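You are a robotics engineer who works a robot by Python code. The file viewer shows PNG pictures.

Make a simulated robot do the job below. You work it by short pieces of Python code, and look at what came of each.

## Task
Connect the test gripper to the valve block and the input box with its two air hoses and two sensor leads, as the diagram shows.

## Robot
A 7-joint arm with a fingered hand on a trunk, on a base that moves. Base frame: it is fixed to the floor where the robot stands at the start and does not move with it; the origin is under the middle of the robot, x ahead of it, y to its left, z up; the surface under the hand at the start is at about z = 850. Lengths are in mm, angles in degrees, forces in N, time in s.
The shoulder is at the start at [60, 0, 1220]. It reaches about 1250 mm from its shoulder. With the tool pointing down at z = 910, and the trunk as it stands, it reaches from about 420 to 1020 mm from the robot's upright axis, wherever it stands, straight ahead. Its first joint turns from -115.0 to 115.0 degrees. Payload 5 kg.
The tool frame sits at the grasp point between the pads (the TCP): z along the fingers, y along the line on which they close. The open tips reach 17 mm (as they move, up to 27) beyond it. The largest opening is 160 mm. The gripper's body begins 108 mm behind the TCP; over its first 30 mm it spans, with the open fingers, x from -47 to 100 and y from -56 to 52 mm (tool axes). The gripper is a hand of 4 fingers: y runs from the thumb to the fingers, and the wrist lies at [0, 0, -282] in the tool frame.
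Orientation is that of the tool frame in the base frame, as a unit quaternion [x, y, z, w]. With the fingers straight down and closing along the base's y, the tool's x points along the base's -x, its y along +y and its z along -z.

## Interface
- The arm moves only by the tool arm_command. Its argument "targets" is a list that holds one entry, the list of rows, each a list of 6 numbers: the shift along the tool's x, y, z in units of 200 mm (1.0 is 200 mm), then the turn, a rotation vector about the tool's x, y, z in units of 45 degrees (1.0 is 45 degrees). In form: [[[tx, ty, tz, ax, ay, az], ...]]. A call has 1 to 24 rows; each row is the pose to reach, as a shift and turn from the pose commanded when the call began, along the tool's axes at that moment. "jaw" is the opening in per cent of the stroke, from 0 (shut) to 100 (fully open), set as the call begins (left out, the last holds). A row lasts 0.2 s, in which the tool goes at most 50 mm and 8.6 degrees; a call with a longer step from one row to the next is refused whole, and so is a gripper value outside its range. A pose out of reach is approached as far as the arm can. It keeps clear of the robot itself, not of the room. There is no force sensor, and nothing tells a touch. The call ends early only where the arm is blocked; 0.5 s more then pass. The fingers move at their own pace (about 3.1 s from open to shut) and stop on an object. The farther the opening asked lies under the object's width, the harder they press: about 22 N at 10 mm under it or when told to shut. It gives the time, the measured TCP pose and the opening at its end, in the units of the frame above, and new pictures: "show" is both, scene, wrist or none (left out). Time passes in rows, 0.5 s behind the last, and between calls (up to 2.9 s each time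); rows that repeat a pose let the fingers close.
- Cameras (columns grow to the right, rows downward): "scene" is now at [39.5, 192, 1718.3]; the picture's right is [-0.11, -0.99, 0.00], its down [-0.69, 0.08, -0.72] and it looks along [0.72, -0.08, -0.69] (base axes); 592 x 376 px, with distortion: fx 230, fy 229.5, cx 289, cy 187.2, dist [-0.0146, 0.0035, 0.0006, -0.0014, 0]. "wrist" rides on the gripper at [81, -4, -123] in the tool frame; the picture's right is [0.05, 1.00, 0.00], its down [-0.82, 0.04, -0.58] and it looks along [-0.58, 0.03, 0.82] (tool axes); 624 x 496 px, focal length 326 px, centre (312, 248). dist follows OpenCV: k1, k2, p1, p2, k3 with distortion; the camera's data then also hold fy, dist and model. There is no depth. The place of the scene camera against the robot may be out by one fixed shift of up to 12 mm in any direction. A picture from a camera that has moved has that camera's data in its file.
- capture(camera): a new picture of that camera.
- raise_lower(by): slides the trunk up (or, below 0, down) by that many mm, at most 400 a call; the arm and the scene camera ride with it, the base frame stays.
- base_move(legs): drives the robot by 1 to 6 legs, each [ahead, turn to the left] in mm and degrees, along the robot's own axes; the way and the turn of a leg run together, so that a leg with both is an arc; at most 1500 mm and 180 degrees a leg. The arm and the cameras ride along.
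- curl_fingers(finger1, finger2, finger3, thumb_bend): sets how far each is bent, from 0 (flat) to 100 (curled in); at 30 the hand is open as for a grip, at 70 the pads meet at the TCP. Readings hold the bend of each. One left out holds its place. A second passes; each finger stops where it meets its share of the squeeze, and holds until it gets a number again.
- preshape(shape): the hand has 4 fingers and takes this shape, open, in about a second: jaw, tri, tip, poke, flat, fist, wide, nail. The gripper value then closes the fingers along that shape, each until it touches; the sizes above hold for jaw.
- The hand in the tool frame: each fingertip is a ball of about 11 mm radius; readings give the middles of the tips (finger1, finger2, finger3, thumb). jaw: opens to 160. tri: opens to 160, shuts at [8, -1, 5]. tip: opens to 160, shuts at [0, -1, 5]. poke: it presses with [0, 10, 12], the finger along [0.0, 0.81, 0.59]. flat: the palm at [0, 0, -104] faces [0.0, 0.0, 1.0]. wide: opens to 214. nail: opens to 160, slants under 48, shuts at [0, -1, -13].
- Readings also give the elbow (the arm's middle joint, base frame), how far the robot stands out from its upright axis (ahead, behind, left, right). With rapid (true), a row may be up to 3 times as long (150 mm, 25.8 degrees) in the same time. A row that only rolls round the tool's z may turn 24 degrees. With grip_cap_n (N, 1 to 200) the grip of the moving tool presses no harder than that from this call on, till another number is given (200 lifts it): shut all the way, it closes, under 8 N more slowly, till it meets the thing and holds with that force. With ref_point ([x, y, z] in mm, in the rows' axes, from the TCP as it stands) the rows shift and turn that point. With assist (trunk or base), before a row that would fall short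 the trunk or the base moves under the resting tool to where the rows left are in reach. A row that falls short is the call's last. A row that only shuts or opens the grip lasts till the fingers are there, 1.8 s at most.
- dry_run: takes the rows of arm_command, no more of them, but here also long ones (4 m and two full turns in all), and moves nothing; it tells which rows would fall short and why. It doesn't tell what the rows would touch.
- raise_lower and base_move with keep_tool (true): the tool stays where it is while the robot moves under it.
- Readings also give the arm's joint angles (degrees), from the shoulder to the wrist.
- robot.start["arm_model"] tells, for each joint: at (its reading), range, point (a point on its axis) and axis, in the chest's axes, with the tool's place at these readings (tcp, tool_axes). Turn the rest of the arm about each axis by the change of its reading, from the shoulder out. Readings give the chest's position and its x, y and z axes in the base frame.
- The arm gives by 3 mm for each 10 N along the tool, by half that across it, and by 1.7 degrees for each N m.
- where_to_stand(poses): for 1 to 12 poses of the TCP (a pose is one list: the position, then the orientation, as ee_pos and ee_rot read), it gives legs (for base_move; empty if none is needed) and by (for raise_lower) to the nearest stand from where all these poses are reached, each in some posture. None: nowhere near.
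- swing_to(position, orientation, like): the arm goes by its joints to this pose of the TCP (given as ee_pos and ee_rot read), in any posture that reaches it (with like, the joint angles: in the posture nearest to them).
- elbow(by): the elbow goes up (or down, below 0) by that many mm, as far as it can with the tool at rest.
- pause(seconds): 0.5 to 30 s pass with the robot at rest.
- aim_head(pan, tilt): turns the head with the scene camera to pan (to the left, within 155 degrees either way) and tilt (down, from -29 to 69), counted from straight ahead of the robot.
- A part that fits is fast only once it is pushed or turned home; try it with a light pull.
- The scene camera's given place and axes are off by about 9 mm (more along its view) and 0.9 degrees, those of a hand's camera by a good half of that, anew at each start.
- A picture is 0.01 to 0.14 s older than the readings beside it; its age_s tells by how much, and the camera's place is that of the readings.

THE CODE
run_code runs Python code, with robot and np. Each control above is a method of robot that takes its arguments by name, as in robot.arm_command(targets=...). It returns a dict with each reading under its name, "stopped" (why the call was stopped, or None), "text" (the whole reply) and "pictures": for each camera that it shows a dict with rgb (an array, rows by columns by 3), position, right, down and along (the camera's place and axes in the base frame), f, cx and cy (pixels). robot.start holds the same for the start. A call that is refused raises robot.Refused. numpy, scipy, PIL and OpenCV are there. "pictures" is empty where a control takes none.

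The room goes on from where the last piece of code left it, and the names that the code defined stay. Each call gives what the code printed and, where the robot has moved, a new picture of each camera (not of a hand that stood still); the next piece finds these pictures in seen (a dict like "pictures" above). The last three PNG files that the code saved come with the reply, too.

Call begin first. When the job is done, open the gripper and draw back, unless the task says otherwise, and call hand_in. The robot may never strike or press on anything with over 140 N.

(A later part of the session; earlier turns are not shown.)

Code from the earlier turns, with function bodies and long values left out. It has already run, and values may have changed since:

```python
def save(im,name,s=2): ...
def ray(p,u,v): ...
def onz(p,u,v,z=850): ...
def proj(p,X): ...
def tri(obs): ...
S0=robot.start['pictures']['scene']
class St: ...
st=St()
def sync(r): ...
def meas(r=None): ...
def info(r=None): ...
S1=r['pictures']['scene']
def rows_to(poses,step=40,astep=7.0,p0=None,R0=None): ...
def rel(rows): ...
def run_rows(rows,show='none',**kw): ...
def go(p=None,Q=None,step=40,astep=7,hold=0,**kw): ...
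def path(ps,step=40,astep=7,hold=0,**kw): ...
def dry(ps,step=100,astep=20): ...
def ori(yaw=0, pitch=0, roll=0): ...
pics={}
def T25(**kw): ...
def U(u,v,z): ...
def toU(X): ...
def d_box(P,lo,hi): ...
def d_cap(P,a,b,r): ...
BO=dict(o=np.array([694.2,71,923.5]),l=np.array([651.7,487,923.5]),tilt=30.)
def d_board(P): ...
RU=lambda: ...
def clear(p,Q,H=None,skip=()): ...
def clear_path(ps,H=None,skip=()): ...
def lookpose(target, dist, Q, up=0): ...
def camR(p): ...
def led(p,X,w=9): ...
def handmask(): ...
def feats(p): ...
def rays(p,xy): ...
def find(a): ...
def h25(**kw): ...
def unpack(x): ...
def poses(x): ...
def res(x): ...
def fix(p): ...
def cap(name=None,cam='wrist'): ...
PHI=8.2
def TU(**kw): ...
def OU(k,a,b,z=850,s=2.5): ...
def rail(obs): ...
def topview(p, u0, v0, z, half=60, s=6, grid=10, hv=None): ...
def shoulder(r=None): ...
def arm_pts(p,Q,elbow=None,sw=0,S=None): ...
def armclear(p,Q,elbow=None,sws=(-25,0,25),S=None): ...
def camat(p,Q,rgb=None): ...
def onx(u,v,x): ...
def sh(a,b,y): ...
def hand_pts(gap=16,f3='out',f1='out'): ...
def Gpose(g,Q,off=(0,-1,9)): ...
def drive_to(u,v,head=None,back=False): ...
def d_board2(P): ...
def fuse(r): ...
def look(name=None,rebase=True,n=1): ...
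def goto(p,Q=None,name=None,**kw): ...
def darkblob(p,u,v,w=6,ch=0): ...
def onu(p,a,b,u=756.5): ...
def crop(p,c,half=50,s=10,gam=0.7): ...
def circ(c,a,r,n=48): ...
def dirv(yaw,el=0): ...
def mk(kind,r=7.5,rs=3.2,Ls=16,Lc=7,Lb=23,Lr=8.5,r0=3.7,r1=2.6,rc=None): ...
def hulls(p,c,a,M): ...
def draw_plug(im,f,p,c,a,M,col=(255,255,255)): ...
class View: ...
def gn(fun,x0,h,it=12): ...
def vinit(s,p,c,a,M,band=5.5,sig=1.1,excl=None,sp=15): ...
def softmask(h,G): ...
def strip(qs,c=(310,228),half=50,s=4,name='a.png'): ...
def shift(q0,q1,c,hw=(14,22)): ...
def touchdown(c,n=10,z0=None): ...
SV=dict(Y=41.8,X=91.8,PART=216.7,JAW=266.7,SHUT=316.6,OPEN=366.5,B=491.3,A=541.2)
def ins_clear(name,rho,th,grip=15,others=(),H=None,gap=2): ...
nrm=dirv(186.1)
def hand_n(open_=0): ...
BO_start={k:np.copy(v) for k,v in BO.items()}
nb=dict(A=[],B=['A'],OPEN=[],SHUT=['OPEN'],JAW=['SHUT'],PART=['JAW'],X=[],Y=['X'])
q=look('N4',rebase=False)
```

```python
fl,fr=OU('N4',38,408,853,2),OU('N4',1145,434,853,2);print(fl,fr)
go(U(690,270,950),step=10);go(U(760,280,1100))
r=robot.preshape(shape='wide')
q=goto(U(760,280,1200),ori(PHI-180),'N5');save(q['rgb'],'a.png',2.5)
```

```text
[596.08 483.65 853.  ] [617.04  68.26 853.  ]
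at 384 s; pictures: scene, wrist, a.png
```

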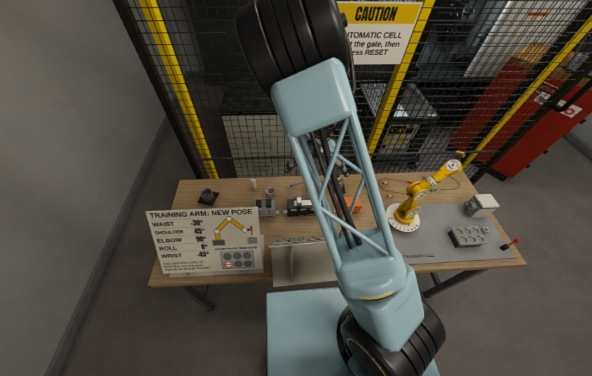

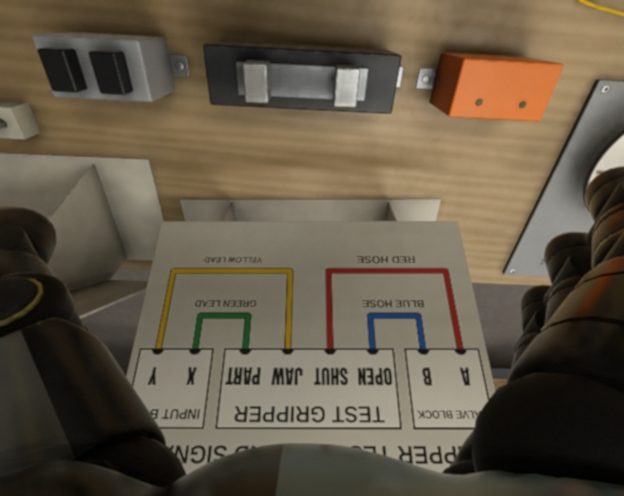

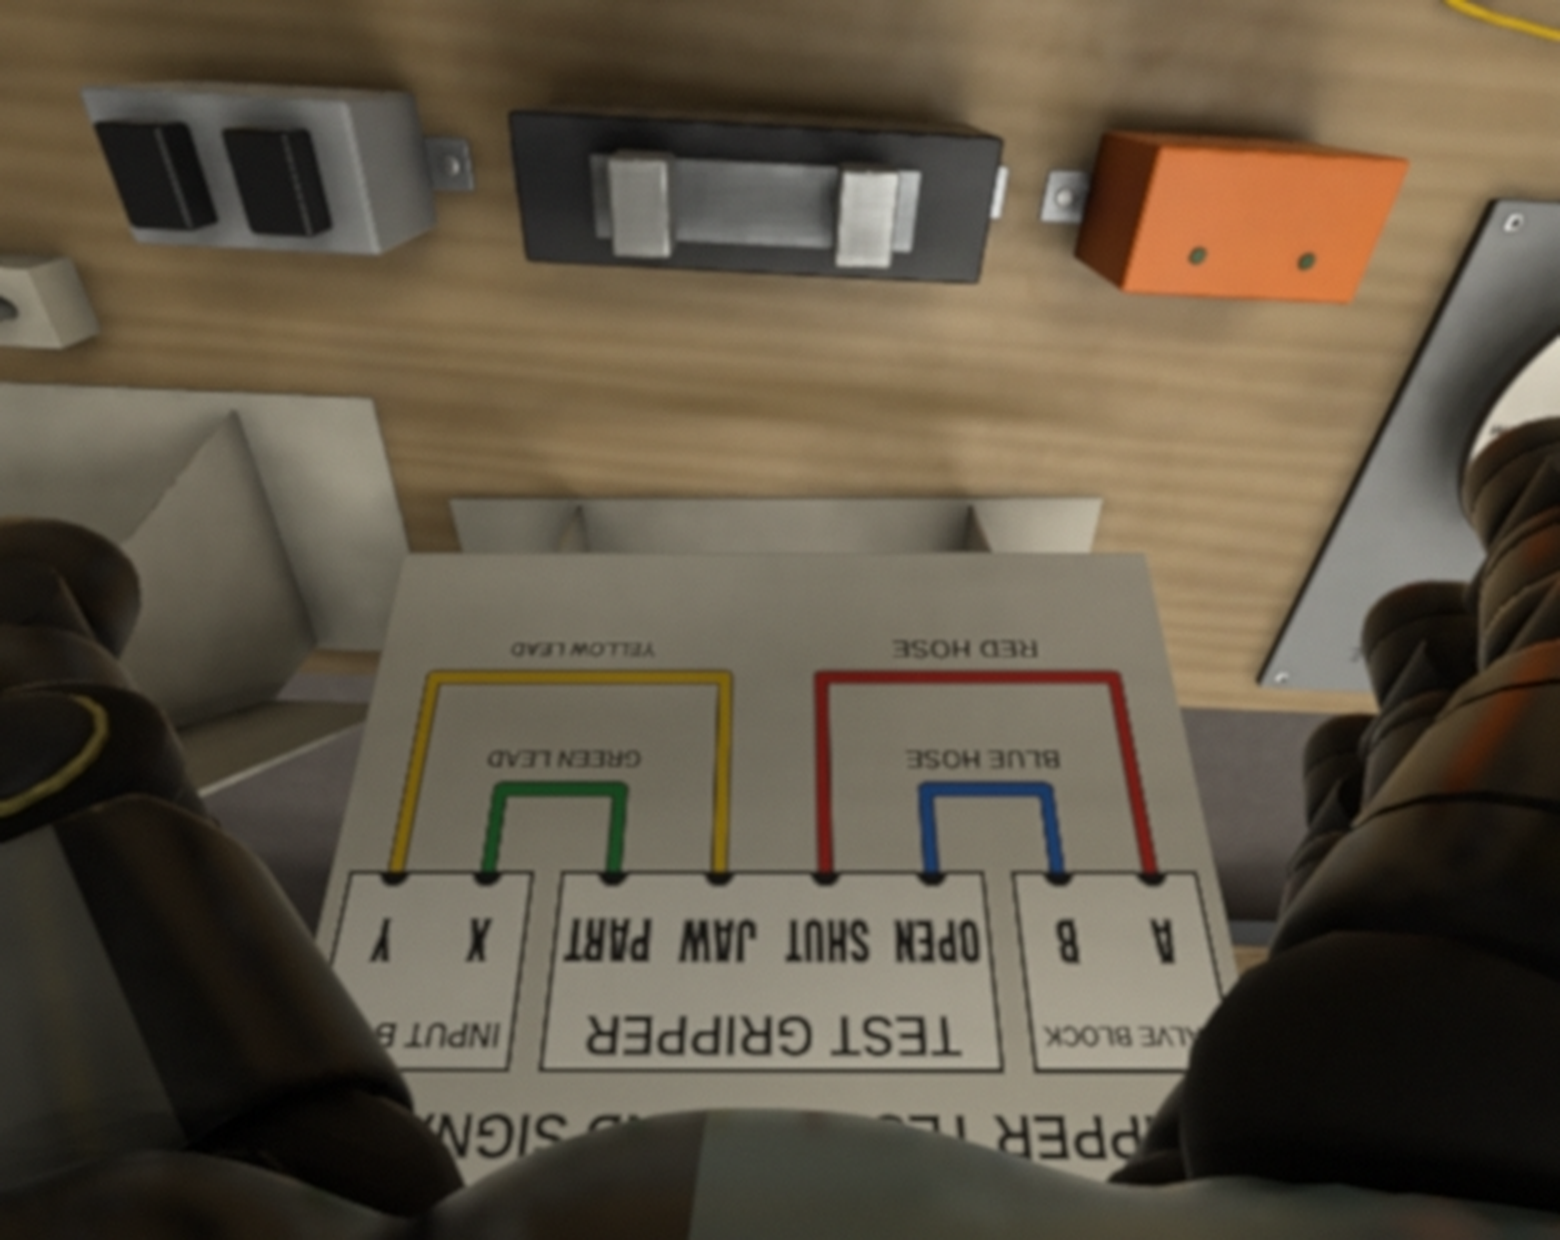

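```python
print(OU('N5',1145,553,926.5),OU('N5',408,553,926.5))
BO['o']=np.array([618.5,67,926.5]);BO['l']=np.array([597,486,926.5])
GOFF=np.array([0,-1.5,-8.7])
def pickpose(c,yaw,th,grip,rho=0):
    Q=ori(PHI+yaw,th,rho);g=np.array(c)-dirv(yaw)*grip;return g-Q.apply(GOFF),Q
HO=hand_n(20)
r=robot.preshape(shape='nail');r=go(jaw=17,hold=12,grip_cap_n=8);print(r['width'])
cy2=U(956,-213,857.5);p,Q=pickpose(cy2,-92,7,16)
ps=[(U(900,100,1150),ori(PHI-130)),(U(950,-100,1000),Q),(p+[0,0,40],Q)]
print(clear_path(ps,HO),clear(p,Q,HO,skip=['table']),armclear(p,Q),armclear(*ps[1]),armclear(*ps[2]));print(dry(ps+[(p,Q)]))
r=path(ps[:2]);info();print(armclear(*meas(),np.array(r['elbow'])))
```

```text
[618.02  66.39 926.5 ] [597.34 483.02 926.5 ]
26.8
(39.6, 'table') (101.0, 'tarm') [(66, 'tarm'), (48, 'tarm'), (23, 'tarm')] [(184, 'tarm'), (168, 'tarm'), (138, 'tarm')] [(84, 'tarm'), (63, 'tarm'), (37, 'tarm')]
every row is in reach
fingertips at the last pose, as now bent (base frame): [[1099.0, -15.0, 863.0], [1001.0, -56.0, 863.0], [1104.0, -75.0, 869.0], [952.0, -61.0, 865.0]]
t 393.6 pos [953.3, 34.2, 1001.6] rot [0.668, 0.741, -0.037, 0.048] w 26.9 stopped None 
  J [13.2, 69.2, -18.4, 66.1, 15.1, 44.3, -26.6] elbow [607.6, 216.7, 1559.2] base [68.9, 247.0, 9.7] chest z 1420.3
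[(177, 'tarm')]
at 394 s; pictures: scene, wrist
```

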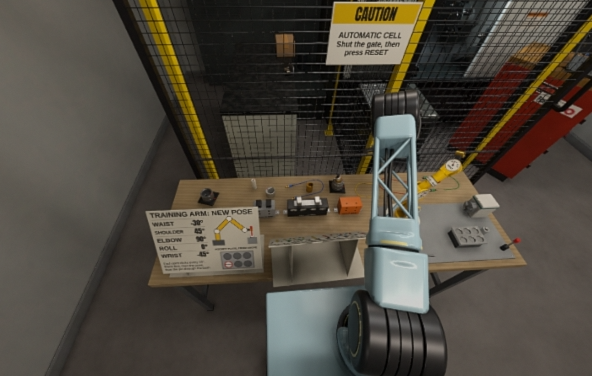

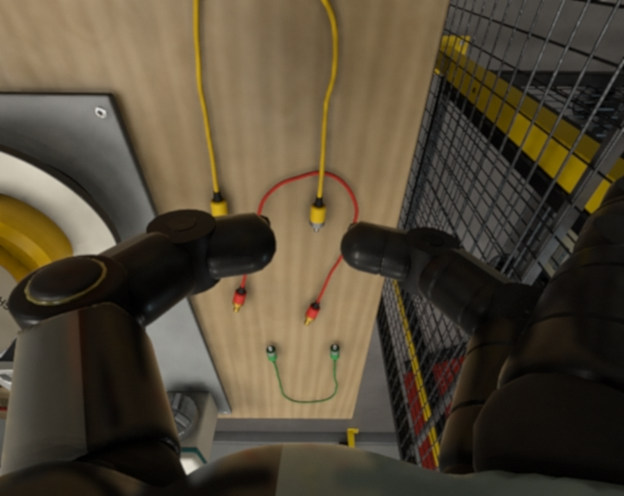

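```python
pa=U(956,-245,940);print(armclear(pa,Q),dry([(pa,Q)]))
q=goto(pa,Q,'Y2');print(armclear(*meas(),np.array(st.r['elbow'])))
q=goto(p+[0,0,20],Q,'Y3');print(armclear(*meas(),np.array(st.r['elbow'])));info()
ML=mk('lead',7.6,2.4,10,6,23,10,4,2.7)
def ov(q,c,a,M,half=50,s=8,both=True,at=-8):
    im,f,fi=crop(q,proj(q,c+a*at)[0],half,s);im0=im.copy();draw_plug(im,f,q,c,a,M);return np.hstack([im0,im]) if both else im
save(np.vstack([ov(pics[k],cy2,dirv(-92),ML) for k in('Y2','Y3')]),'a.png',1)
```

```text
[(67, 'tarm'), (49, 'tarm'), (25, 'tarm')] every row is in reach
fingertips at the last pose, as now bent (base frame): [[1103.0, -62.0, 954.0], [1006.0, -102.0, 954.0], [1108.0, -121.0, 961.0], [956.0, -107.0, 956.0]]
[(62, 'tarm')]
[(72, 'tarm')]
t 402.5 pos [977.4, -59.0, 868.7] rot [0.669, 0.741, -0.039, 0.046] w 26.9 stopped None 
  J [22.0, 88.8, -18.7, 40.1, 16.0, 49.9, -28.5] elbow [615.6, 142.5, 1391.4] base [69.0, 247.0, 9.7] chest z 1420.6
at 403 s; pictures: scene, wrist, a.png
```

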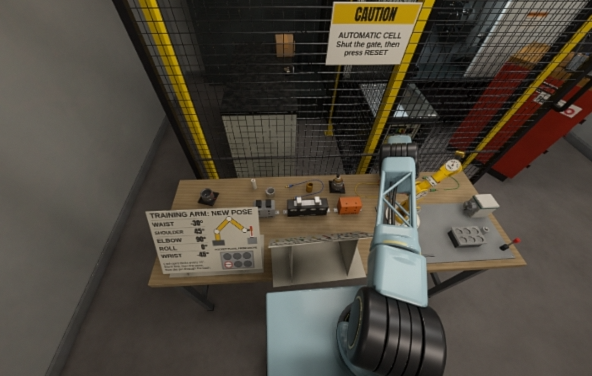

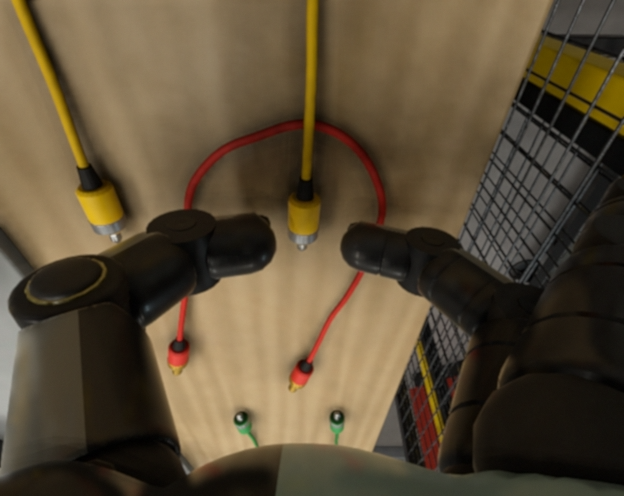

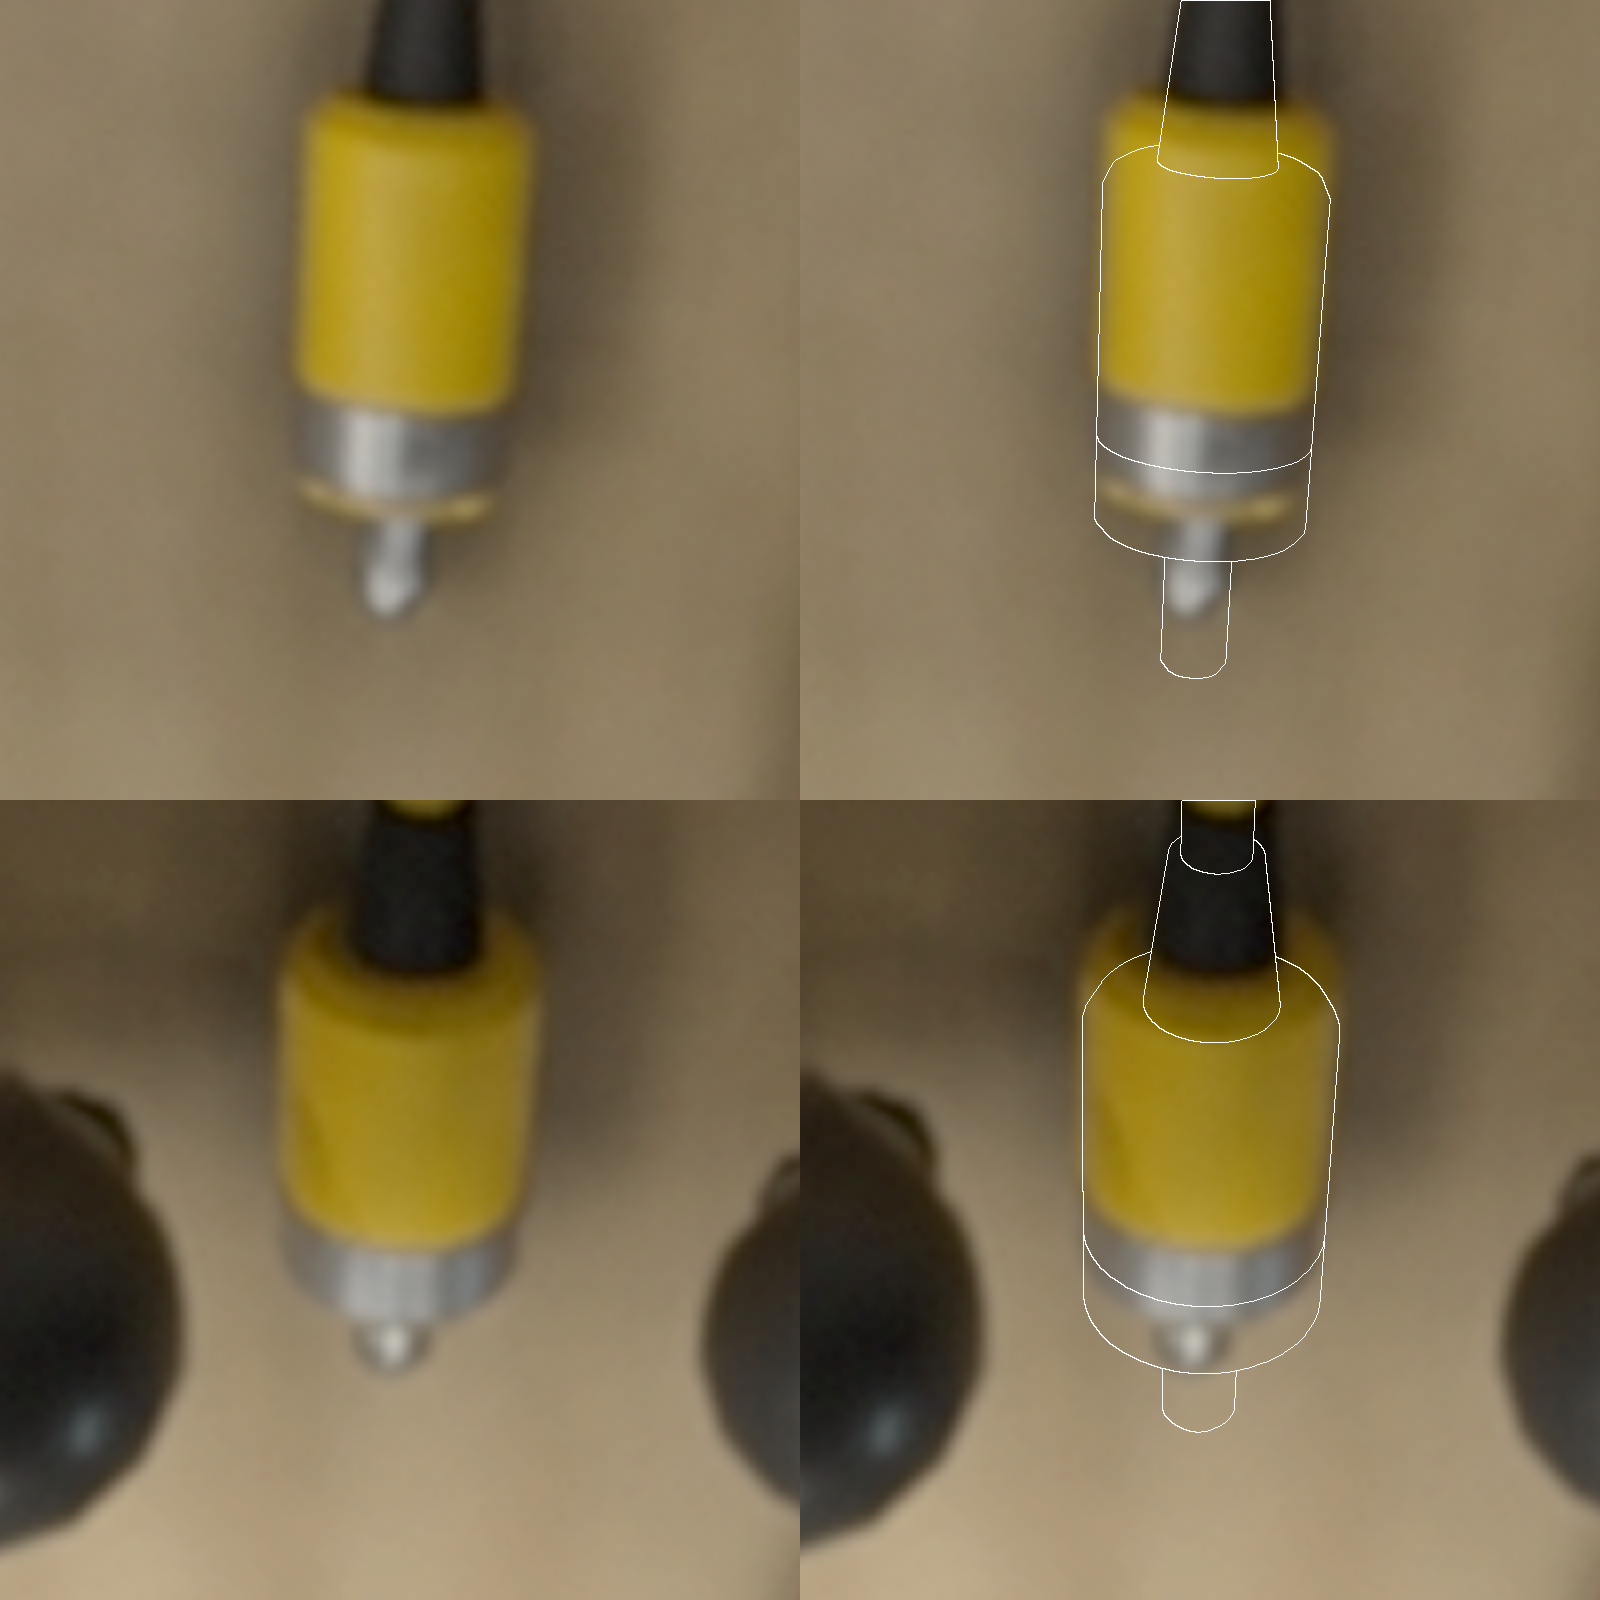

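```python
ML=mk('lead',7.7,2.5,9,7,24,10,4,2.7)
ML['segs'][0]=([(0,2.5),(6.8,2.5),(8,2.0),(8.7,1.2),(9,.3)],0)
cy2=U(956,-209.8,857.5);p,Q=pickpose(cy2,-91.5,7,15)
q=goto(p+[0,0,5],Q,'Y4')
q0=touchdown((304,240),7)
save(ov(q0,cy2,dirv(-91.5),ML),'a.png',1)
```

```text
852.9 852.3 [-0.67  1.65] [ -0.6  23.6 -12.6   0.2 -26.1 -14. ]
   851.9 853.0 [-0.02 -1.31] [ -0.6  23.6 -12.6   0.2 -26.1 -14. ]
   850.9 850.1 [-0.48  2.05] [ -0.6  23.6 -12.6   0.2 -26.1 -14. ]
   849.9 849.7 [-0.02  0.8 ] [ -0.6  23.6 -12.6   0.2 -26.1 -14. ]
   848.9 849.3 [1.61 0.93] [ -0.6  23.6 -12.6   0.  -26.9 -14.3]
   847.9 849.0 [-0.68  0.44] [ -0.6  23.6 -12.6   0.3 -25.6 -14.8]
   846.9 849.2 [0.07 0.14] [ -0.6  23.6 -12.6   0.3 -25.6 -14.8]
at 416 s; pictures: scene, wrist, a.png
```

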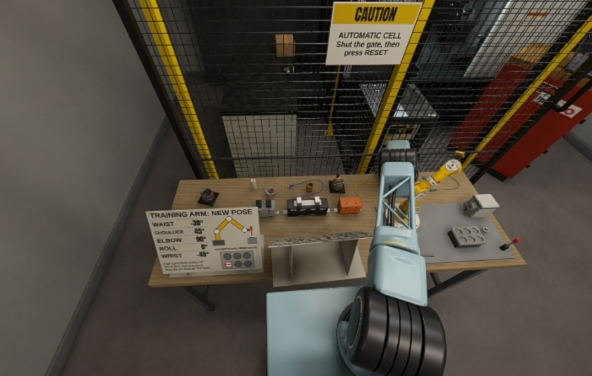

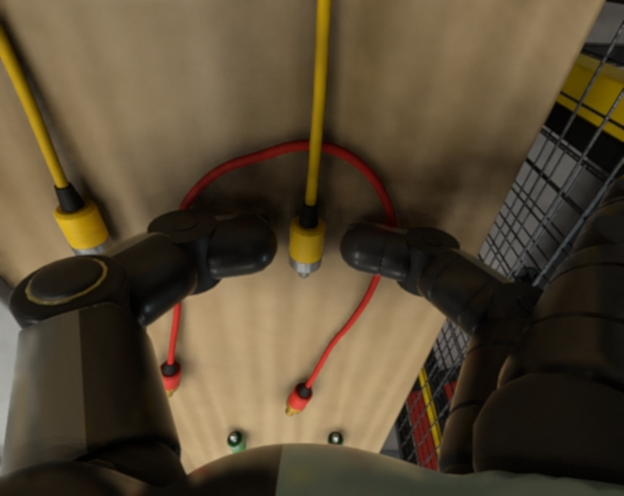

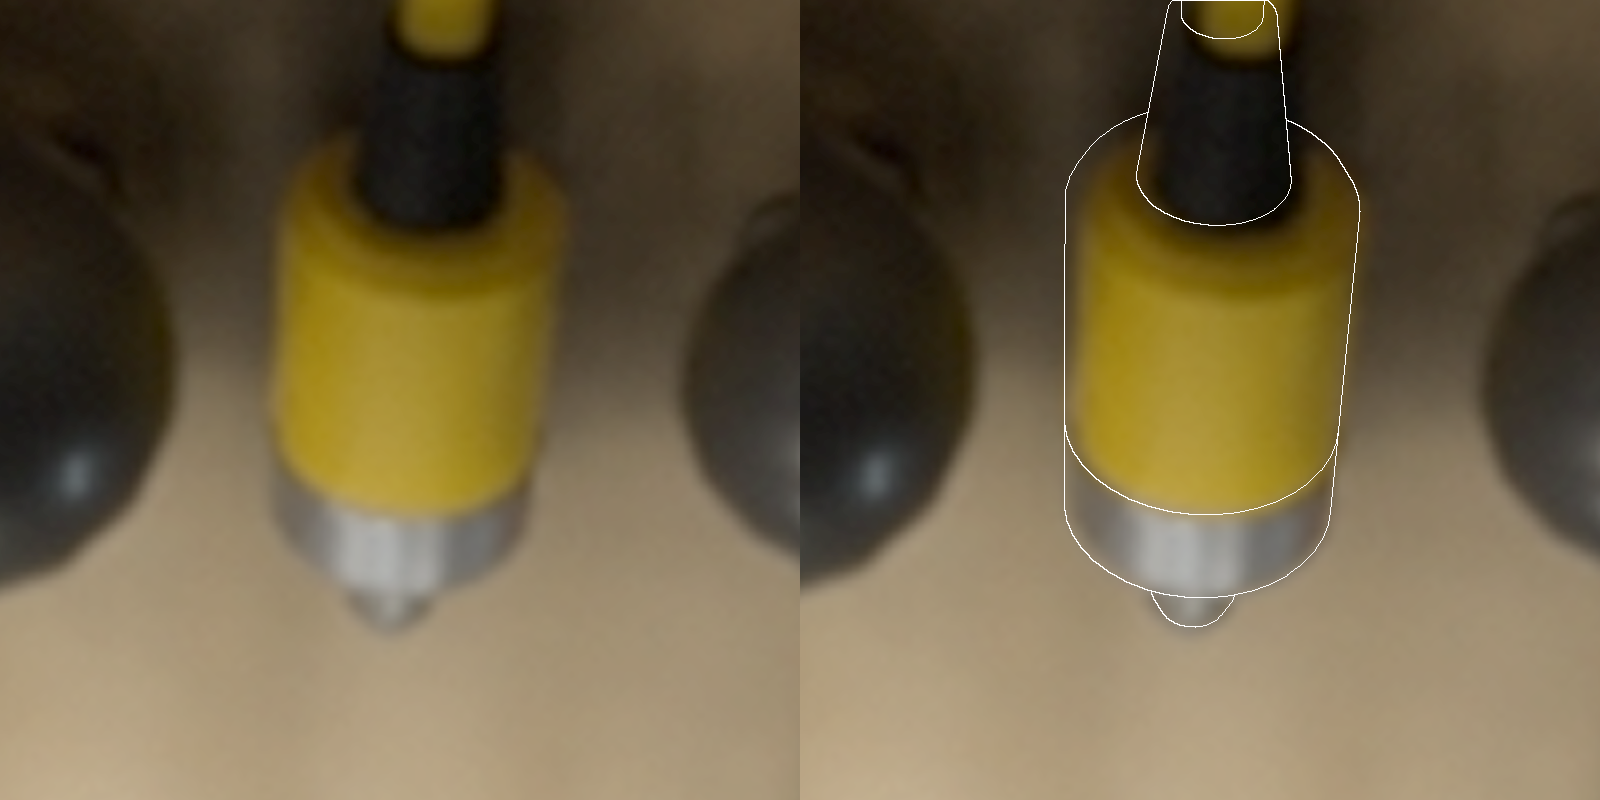

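```python
def grasp(c=(305,245),full=22):
    go(st.p+[0,0,0.7]);q0=look(rebase=False)
    r=go(jaw=0,grip_cap_n=5,hold=10);q1=look(rebase=False);print(r['width'],r['fingertips'])
    go(st.p+[0,0,12],step=5);q2=look(rebase=False)
    r=go(jaw=0,grip_cap_n=12,hold=6);r=go(jaw=0,grip_cap_n=full,hold=8);print(r['width'],r['fingertips'])
    robot.curl_fingers(finger1=0,finger3=0);robot.pause(seconds=3)
    q3=look(rebase=False);print(st.r['bend'],st.r['fingertips'])
    strip([q0,q1,q2,q3],c=c,half=55);return q0,q1,q2,q3
GY=grasp()
for q in GY[1:]: print('rear',shift(GY[0],q,(309,218),(9,12)),'front',shift(GY[0],q,(305,268),(9,10)))
```

```text
10.9 [[29.3, 105.5, -0.1], [0.2, 14.3, -13.0], [-30.0, 101.2, 1.0], [0.4, -18.9, -14.4]]
6.6 [[29.2, 95.3, 4.7], [0.3, 12.7, -12.1], [-29.9, 95.5, 4.4], [0.4, -18.5, -14.2]]
[0.0, 74.0, 4.0, 58.0] [[29.9, 124.9, -14.7], [0.3, 12.7, -12.1], [-29.7, 122.2, -13.2], [0.4, -18.5, -14.2]]
rear [-2.2   3.13] front [-1.54  2.82]
rear [-3.15  2.24] front [-1.8   1.74]
rear [-2.06  1.49] front [-0.81  1.18]
at 431 s; pictures: scene, wrist, a.png
```

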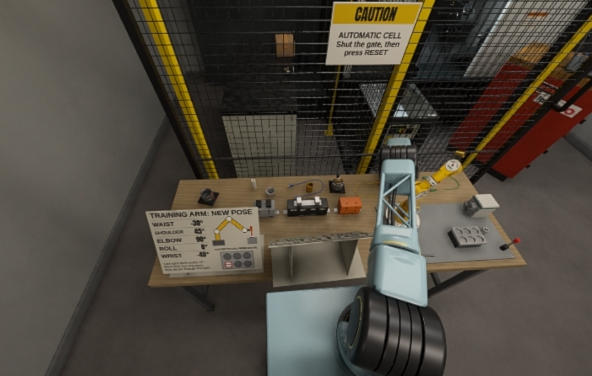

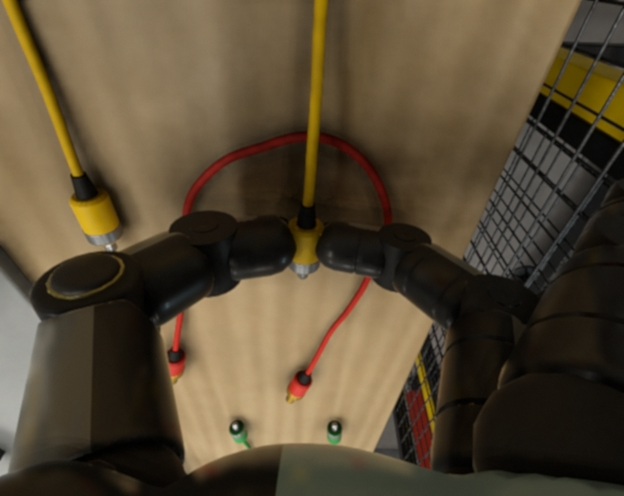

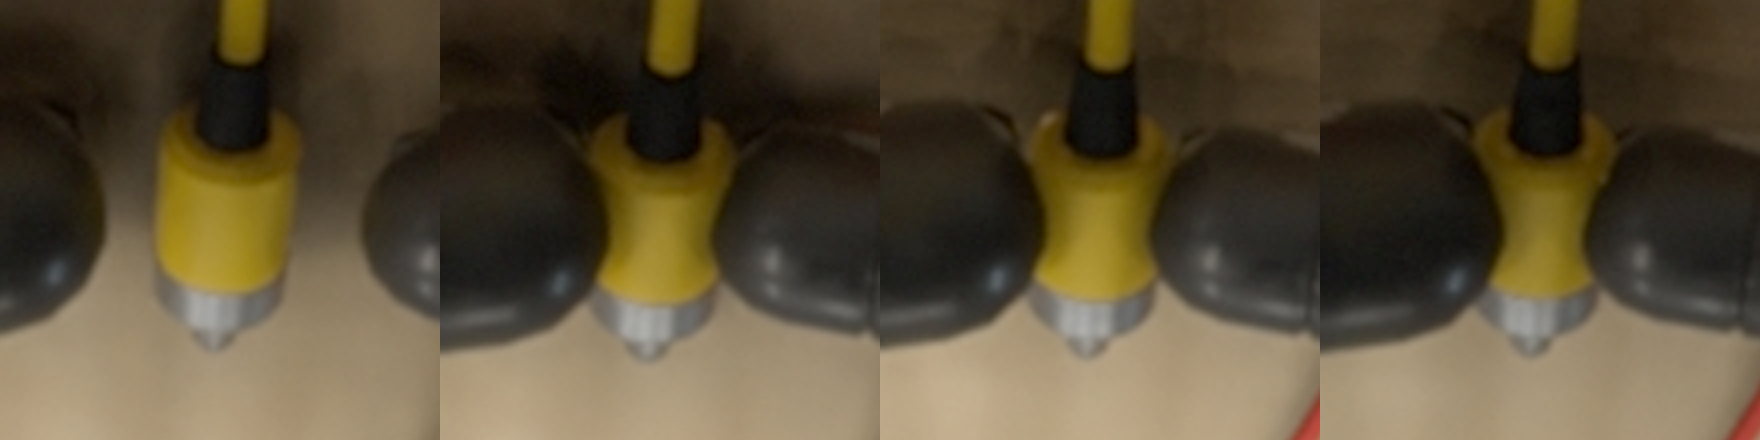

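```python
Qy=st.R
go(U(956,-185,905),step=10);q1=look(rebase=False)
go(U(962,-70,905),step=12);q2=look(rebase=False)
r=robot.aim_head(pan=-22,tilt=50);ps=r['pictures']['scene']
def scrop(ps,X,hw=(90,60),s=8,name='s.png',gam=0.8):
    u,v=proj(ps,X)[0].astype(int);u=np.clip(u,hw[0],592-hw[0]);v=np.clip(v,hw[1],376-hw[1]);im=ps['rgb'][v-hw[1]:v+hw[1],u-hw[0]:u+hw[0]]
    save((255*(im/255.)**gam).astype(np.uint8),name,s)
scrop(ps,st.p)
save(np.hstack([q1['rgb'],q2['rgb']]),'a.png',1.3)
```

```text
at 438 s; pictures: scene, wrist, s.png, a.png
```

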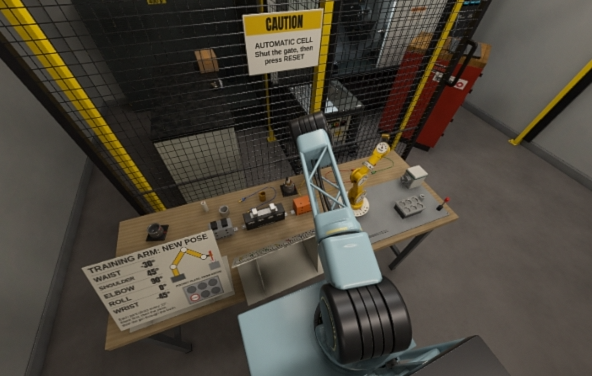

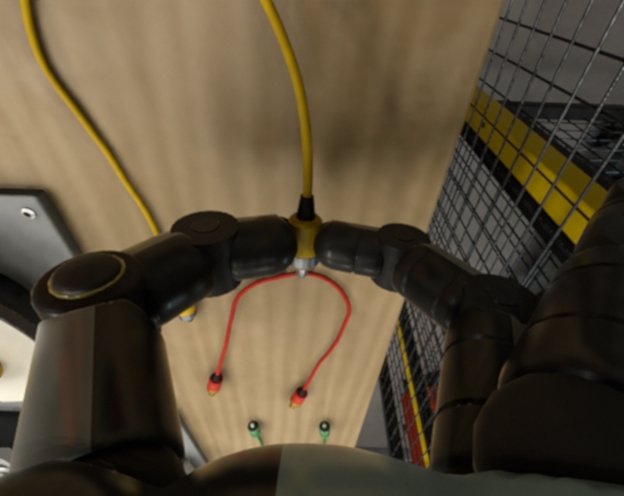

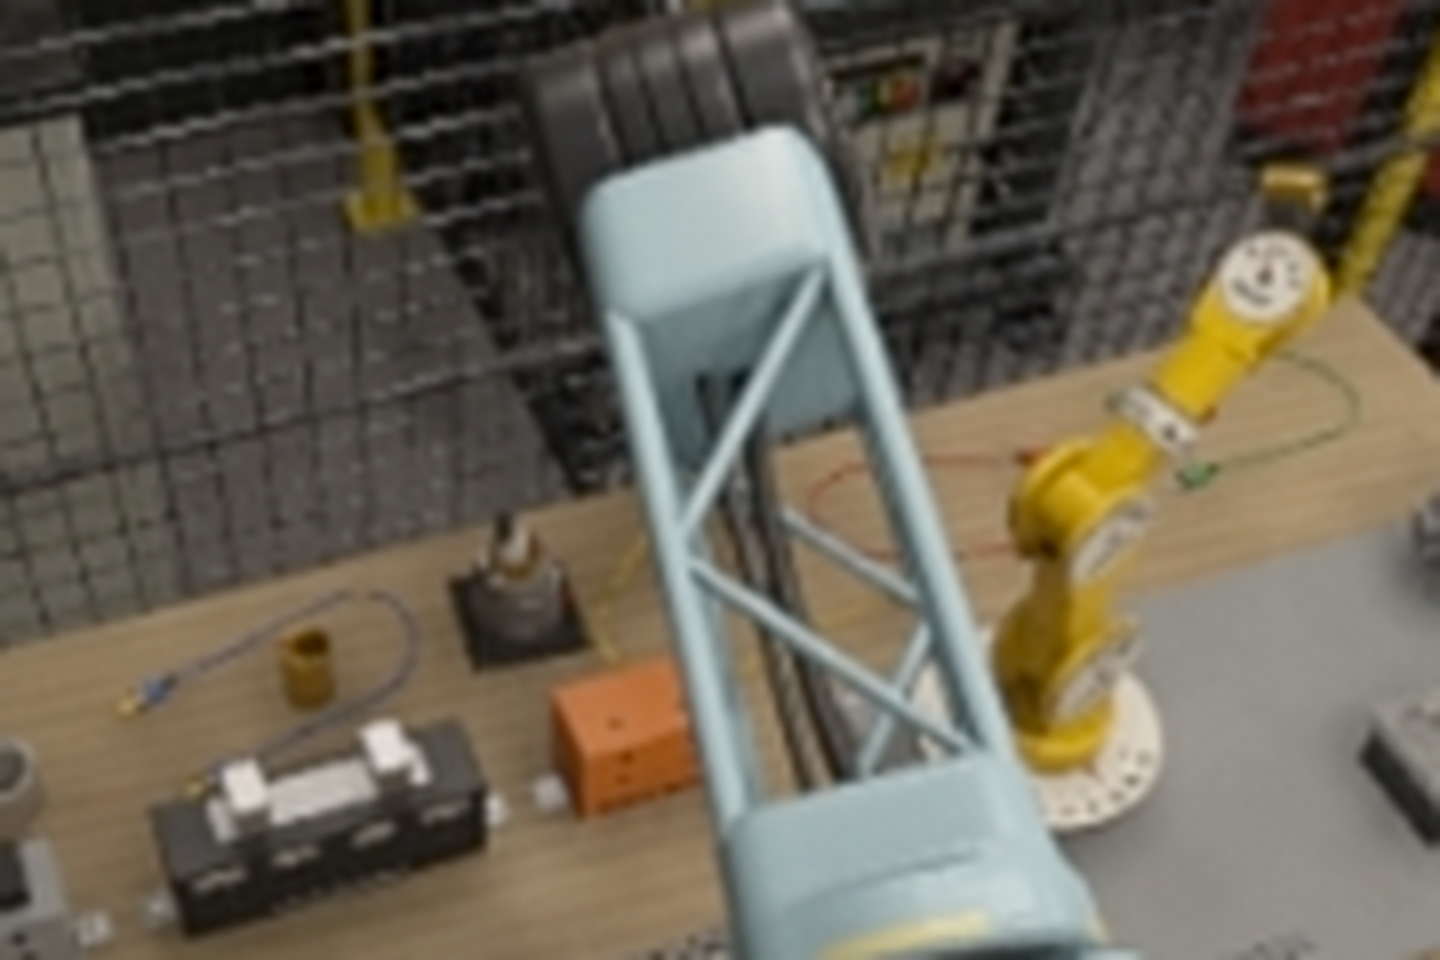

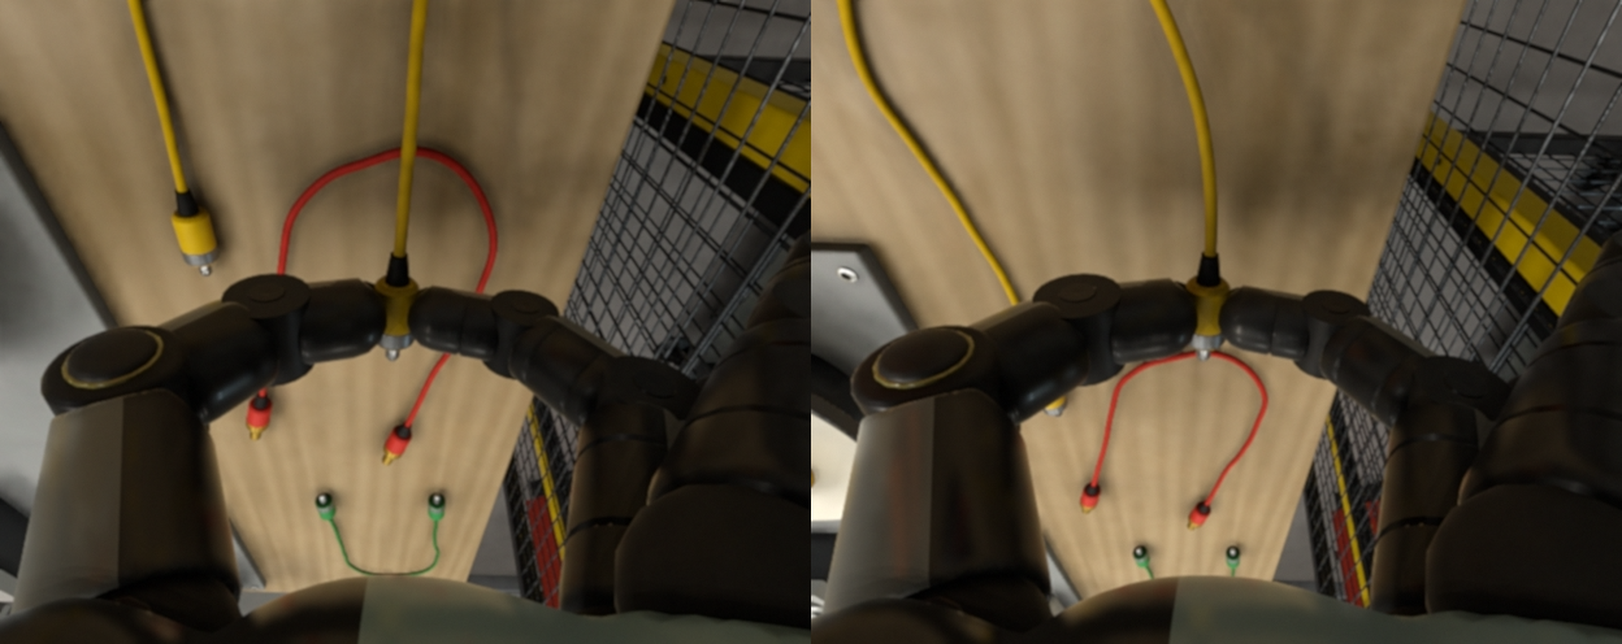

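```python
def release(jaw=17):
    r=go(jaw=jaw,hold=5,grip_cap_n=8);return r
go(U(962,-75,860),step=10);look();go(U(962,-75,850.3),step=3)
release();go(st.p+[0,0,35],step=8);q1=look()
go(U(930,-60,1120));r=robot.preshape(shape='wide')
q=goto(U(910,-120,1150),ori(PHI-90,0),'Y6');print(armclear(*meas(),np.array(st.r['elbow'])))
save(topview(q,900,-160,853,150,2.2,grid=50,hv=330),'a.png',1)
```

```text
[(178, 'tarm')]
at 453 s; pictures: scene, wrist, a.png
```

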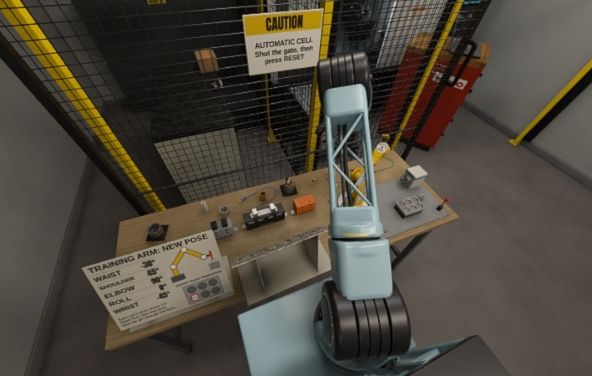

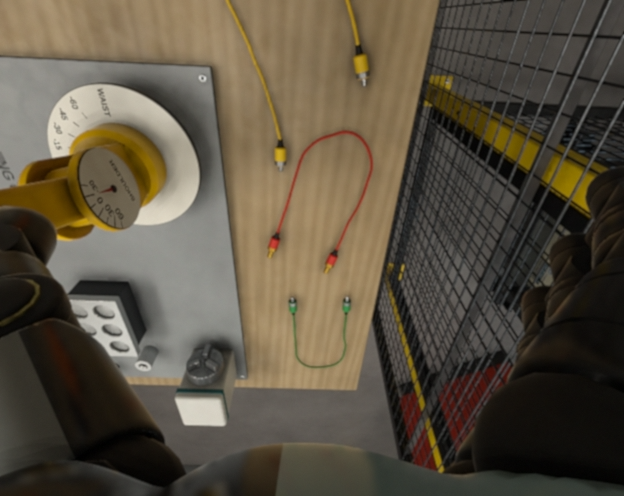

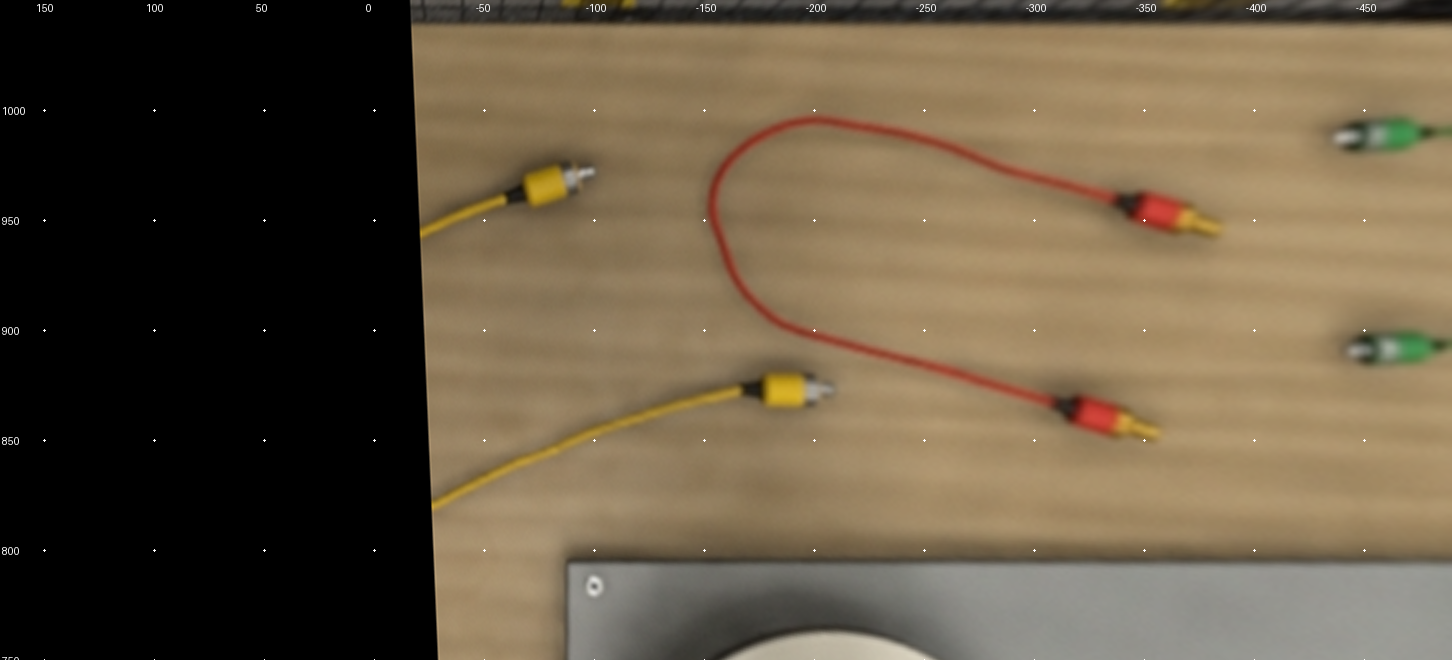

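```python
print('legs',toU(onz(S1,1218/3,932/3,0)),toU(onz(S1,565/3,905/3,0)),toU(onz(S0,1160/3,897/3,0)))
cr2=U(950.5,-370,857.5)
for bu,bv,cz in[(105,-550,1420),(105,-650,1420),(105,-650,1480),(105,-720,1420),(105,-650,1330)]:
    S=U(bu+60,bv,cz);p,Q=pickpose(cr2,-104,3,16)
    pg,Qg=pickpose(U(988,-449,857.5),92,6,15);pg1,Qg1=pickpose(U(891,-455,857.5),92,6,15)
    print(bu,bv,cz,round(np.linalg.norm(p+Q.apply([0,0,-282])-S)),armclear(p,Q,S=S),armclear(p+[0,0,300],Q,S=S),'green',armclear(pg,Qg,S=S),armclear(pg1,Qg1,S=S))
```

```text
legs [ 482.55 -652.48    0.  ] [494.15 996.05   0.  ] [ 493.47 -653.64    0.  ]
105 -550 1420 871 [(-34, 'tarm'), (15, 'tarm'), (59, 'tarm')] [(138, 'tarm'), (153, 'tarm'), (159, 'tarm')] green [(76, 'tarm'), (132, 'tarm'), (178, 'tarm')] [(68, 'tarm'), (131, 'tarm'), (145, 'spindle')]
105 -650 1420 900 [(-5, 'tarm'), (34, 'tarm'), (71, 'tarm')] [(136, 'tarm'), (152, 'tarm'), (160, 'tarm')] green [(104, 'tarm'), (154, 'tarm'), (195, 'tarm')] [(90, 'tarm'), (145, 'spindle'), (145, 'spindle')]
105 -650 1480 921 [(2, 'tarm'), (34, 'tarm'), (65, 'tarm')] [(143, 'tarm'), (157, 'tarm'), (164, 'tarm')] green [(111, 'tarm'), (154, 'tarm'), (190, 'tarm')] [(94, 'tarm'), (145, 'spindle'), (145, 'spindle')]
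105 -720 1420 927 [(24, 'tarm'), (52, 'tarm'), (79, 'tarm')] [(135, 'tarm'), (151, 'tarm'), (158, 'tarm')] green [(127, 'tarm'), (169, 'tarm'), (202, 'spindle')] [(108, 'tarm'), (145, 'spindle'), (145, 'spindle')]
105 -650 1330 875 [(-10, 'tarm'), (34, 'tarm'), (77, 'tarm')] [(123, 'tarm'), (141, 'tarm'), (152, 'tarm')] green [(96, 'tarm'), (153, 'tarm'), (200, 'tarm')] [(87, 'tarm'), (145, 'spindle'), (145, 'spindle')]
at 453 s; pictures: none, as the robot has not moved
```

```python
r=path([(U(850,100,1300),ori(PHI-90)),(U(620,235,1520),ori(PHI-90))]);info()
def shuttle(v,u=105,lane=30):
    x,y,h=st.r['robot x, y, heading'];b=toU([x,y,0]);dh=h-PHI
    sg=1 if v>b[1] else -1
    r=robot.base_move(legs=[[float(lane-b[0]),0],[0,float(sg*90-dh)],[float(abs(v-b[1])),0],[0,float(-sg*90)]]);sync(r)
    x,y,h=r['robot x, y, heading'];b=toU([x,y,0]);print(b,h,r['stopped'])
    r=robot.base_move(legs=[[0,float(PHI-h)],[float(u-b[0]),0]]);sync(r)
    x,y,h=r['robot x, y, heading'];print(toU([x,y,0]),h,r['stopped']);return r
r=shuttle(-715);r=robot.aim_head(pan=10,tilt=50)
```

```text
t 456.9 pos [580.2, 321.3, 1518.3] rot [0.657, 0.754, 0.002, 0.0] w 214.1 stopped None 
  J [-16.8, -4.2, -17.7, 114.9, -1.3, 68.9, 1.3] elbow [138.3, 251.8, 1920.8] base [69.0, 247.0, 9.7] chest z 1424.0
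[  54.78 -713.61    0.  ] 8.7 None
[ 104.21 -709.21    0.  ] 7.9 None
at 473 s; pictures: scene, wrist
```

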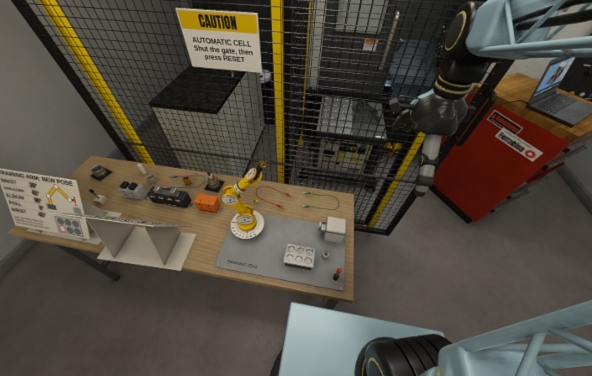

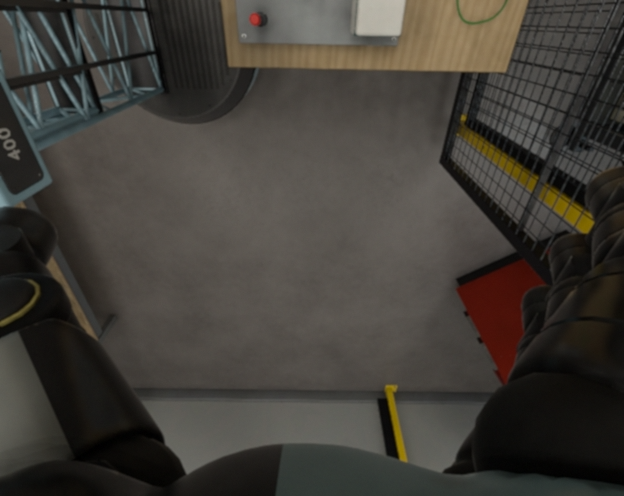

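```python
r=path([(U(800,-600,1450),ori(PHI-20)),(U(880,-560,1330),ori(PHI+70,25))]);q=look('TA');info()
save(q['rgb'],'a.png',2.5)
```

```text
t 479.9 pos [951.5, -427.7, 1329.5] rot [-0.616, 0.757, 0.136, 0.169] w 214.1 stopped None 
  J [14.2, 31.7, 23.8, 98.5, 15.4, 42.0, -165.4] elbow [561.1, -695.2, 1825.4] base [204.6, -687.0, 7.9] chest z 1424.2
at 480 s; pictures: scene, wrist, a.png
```

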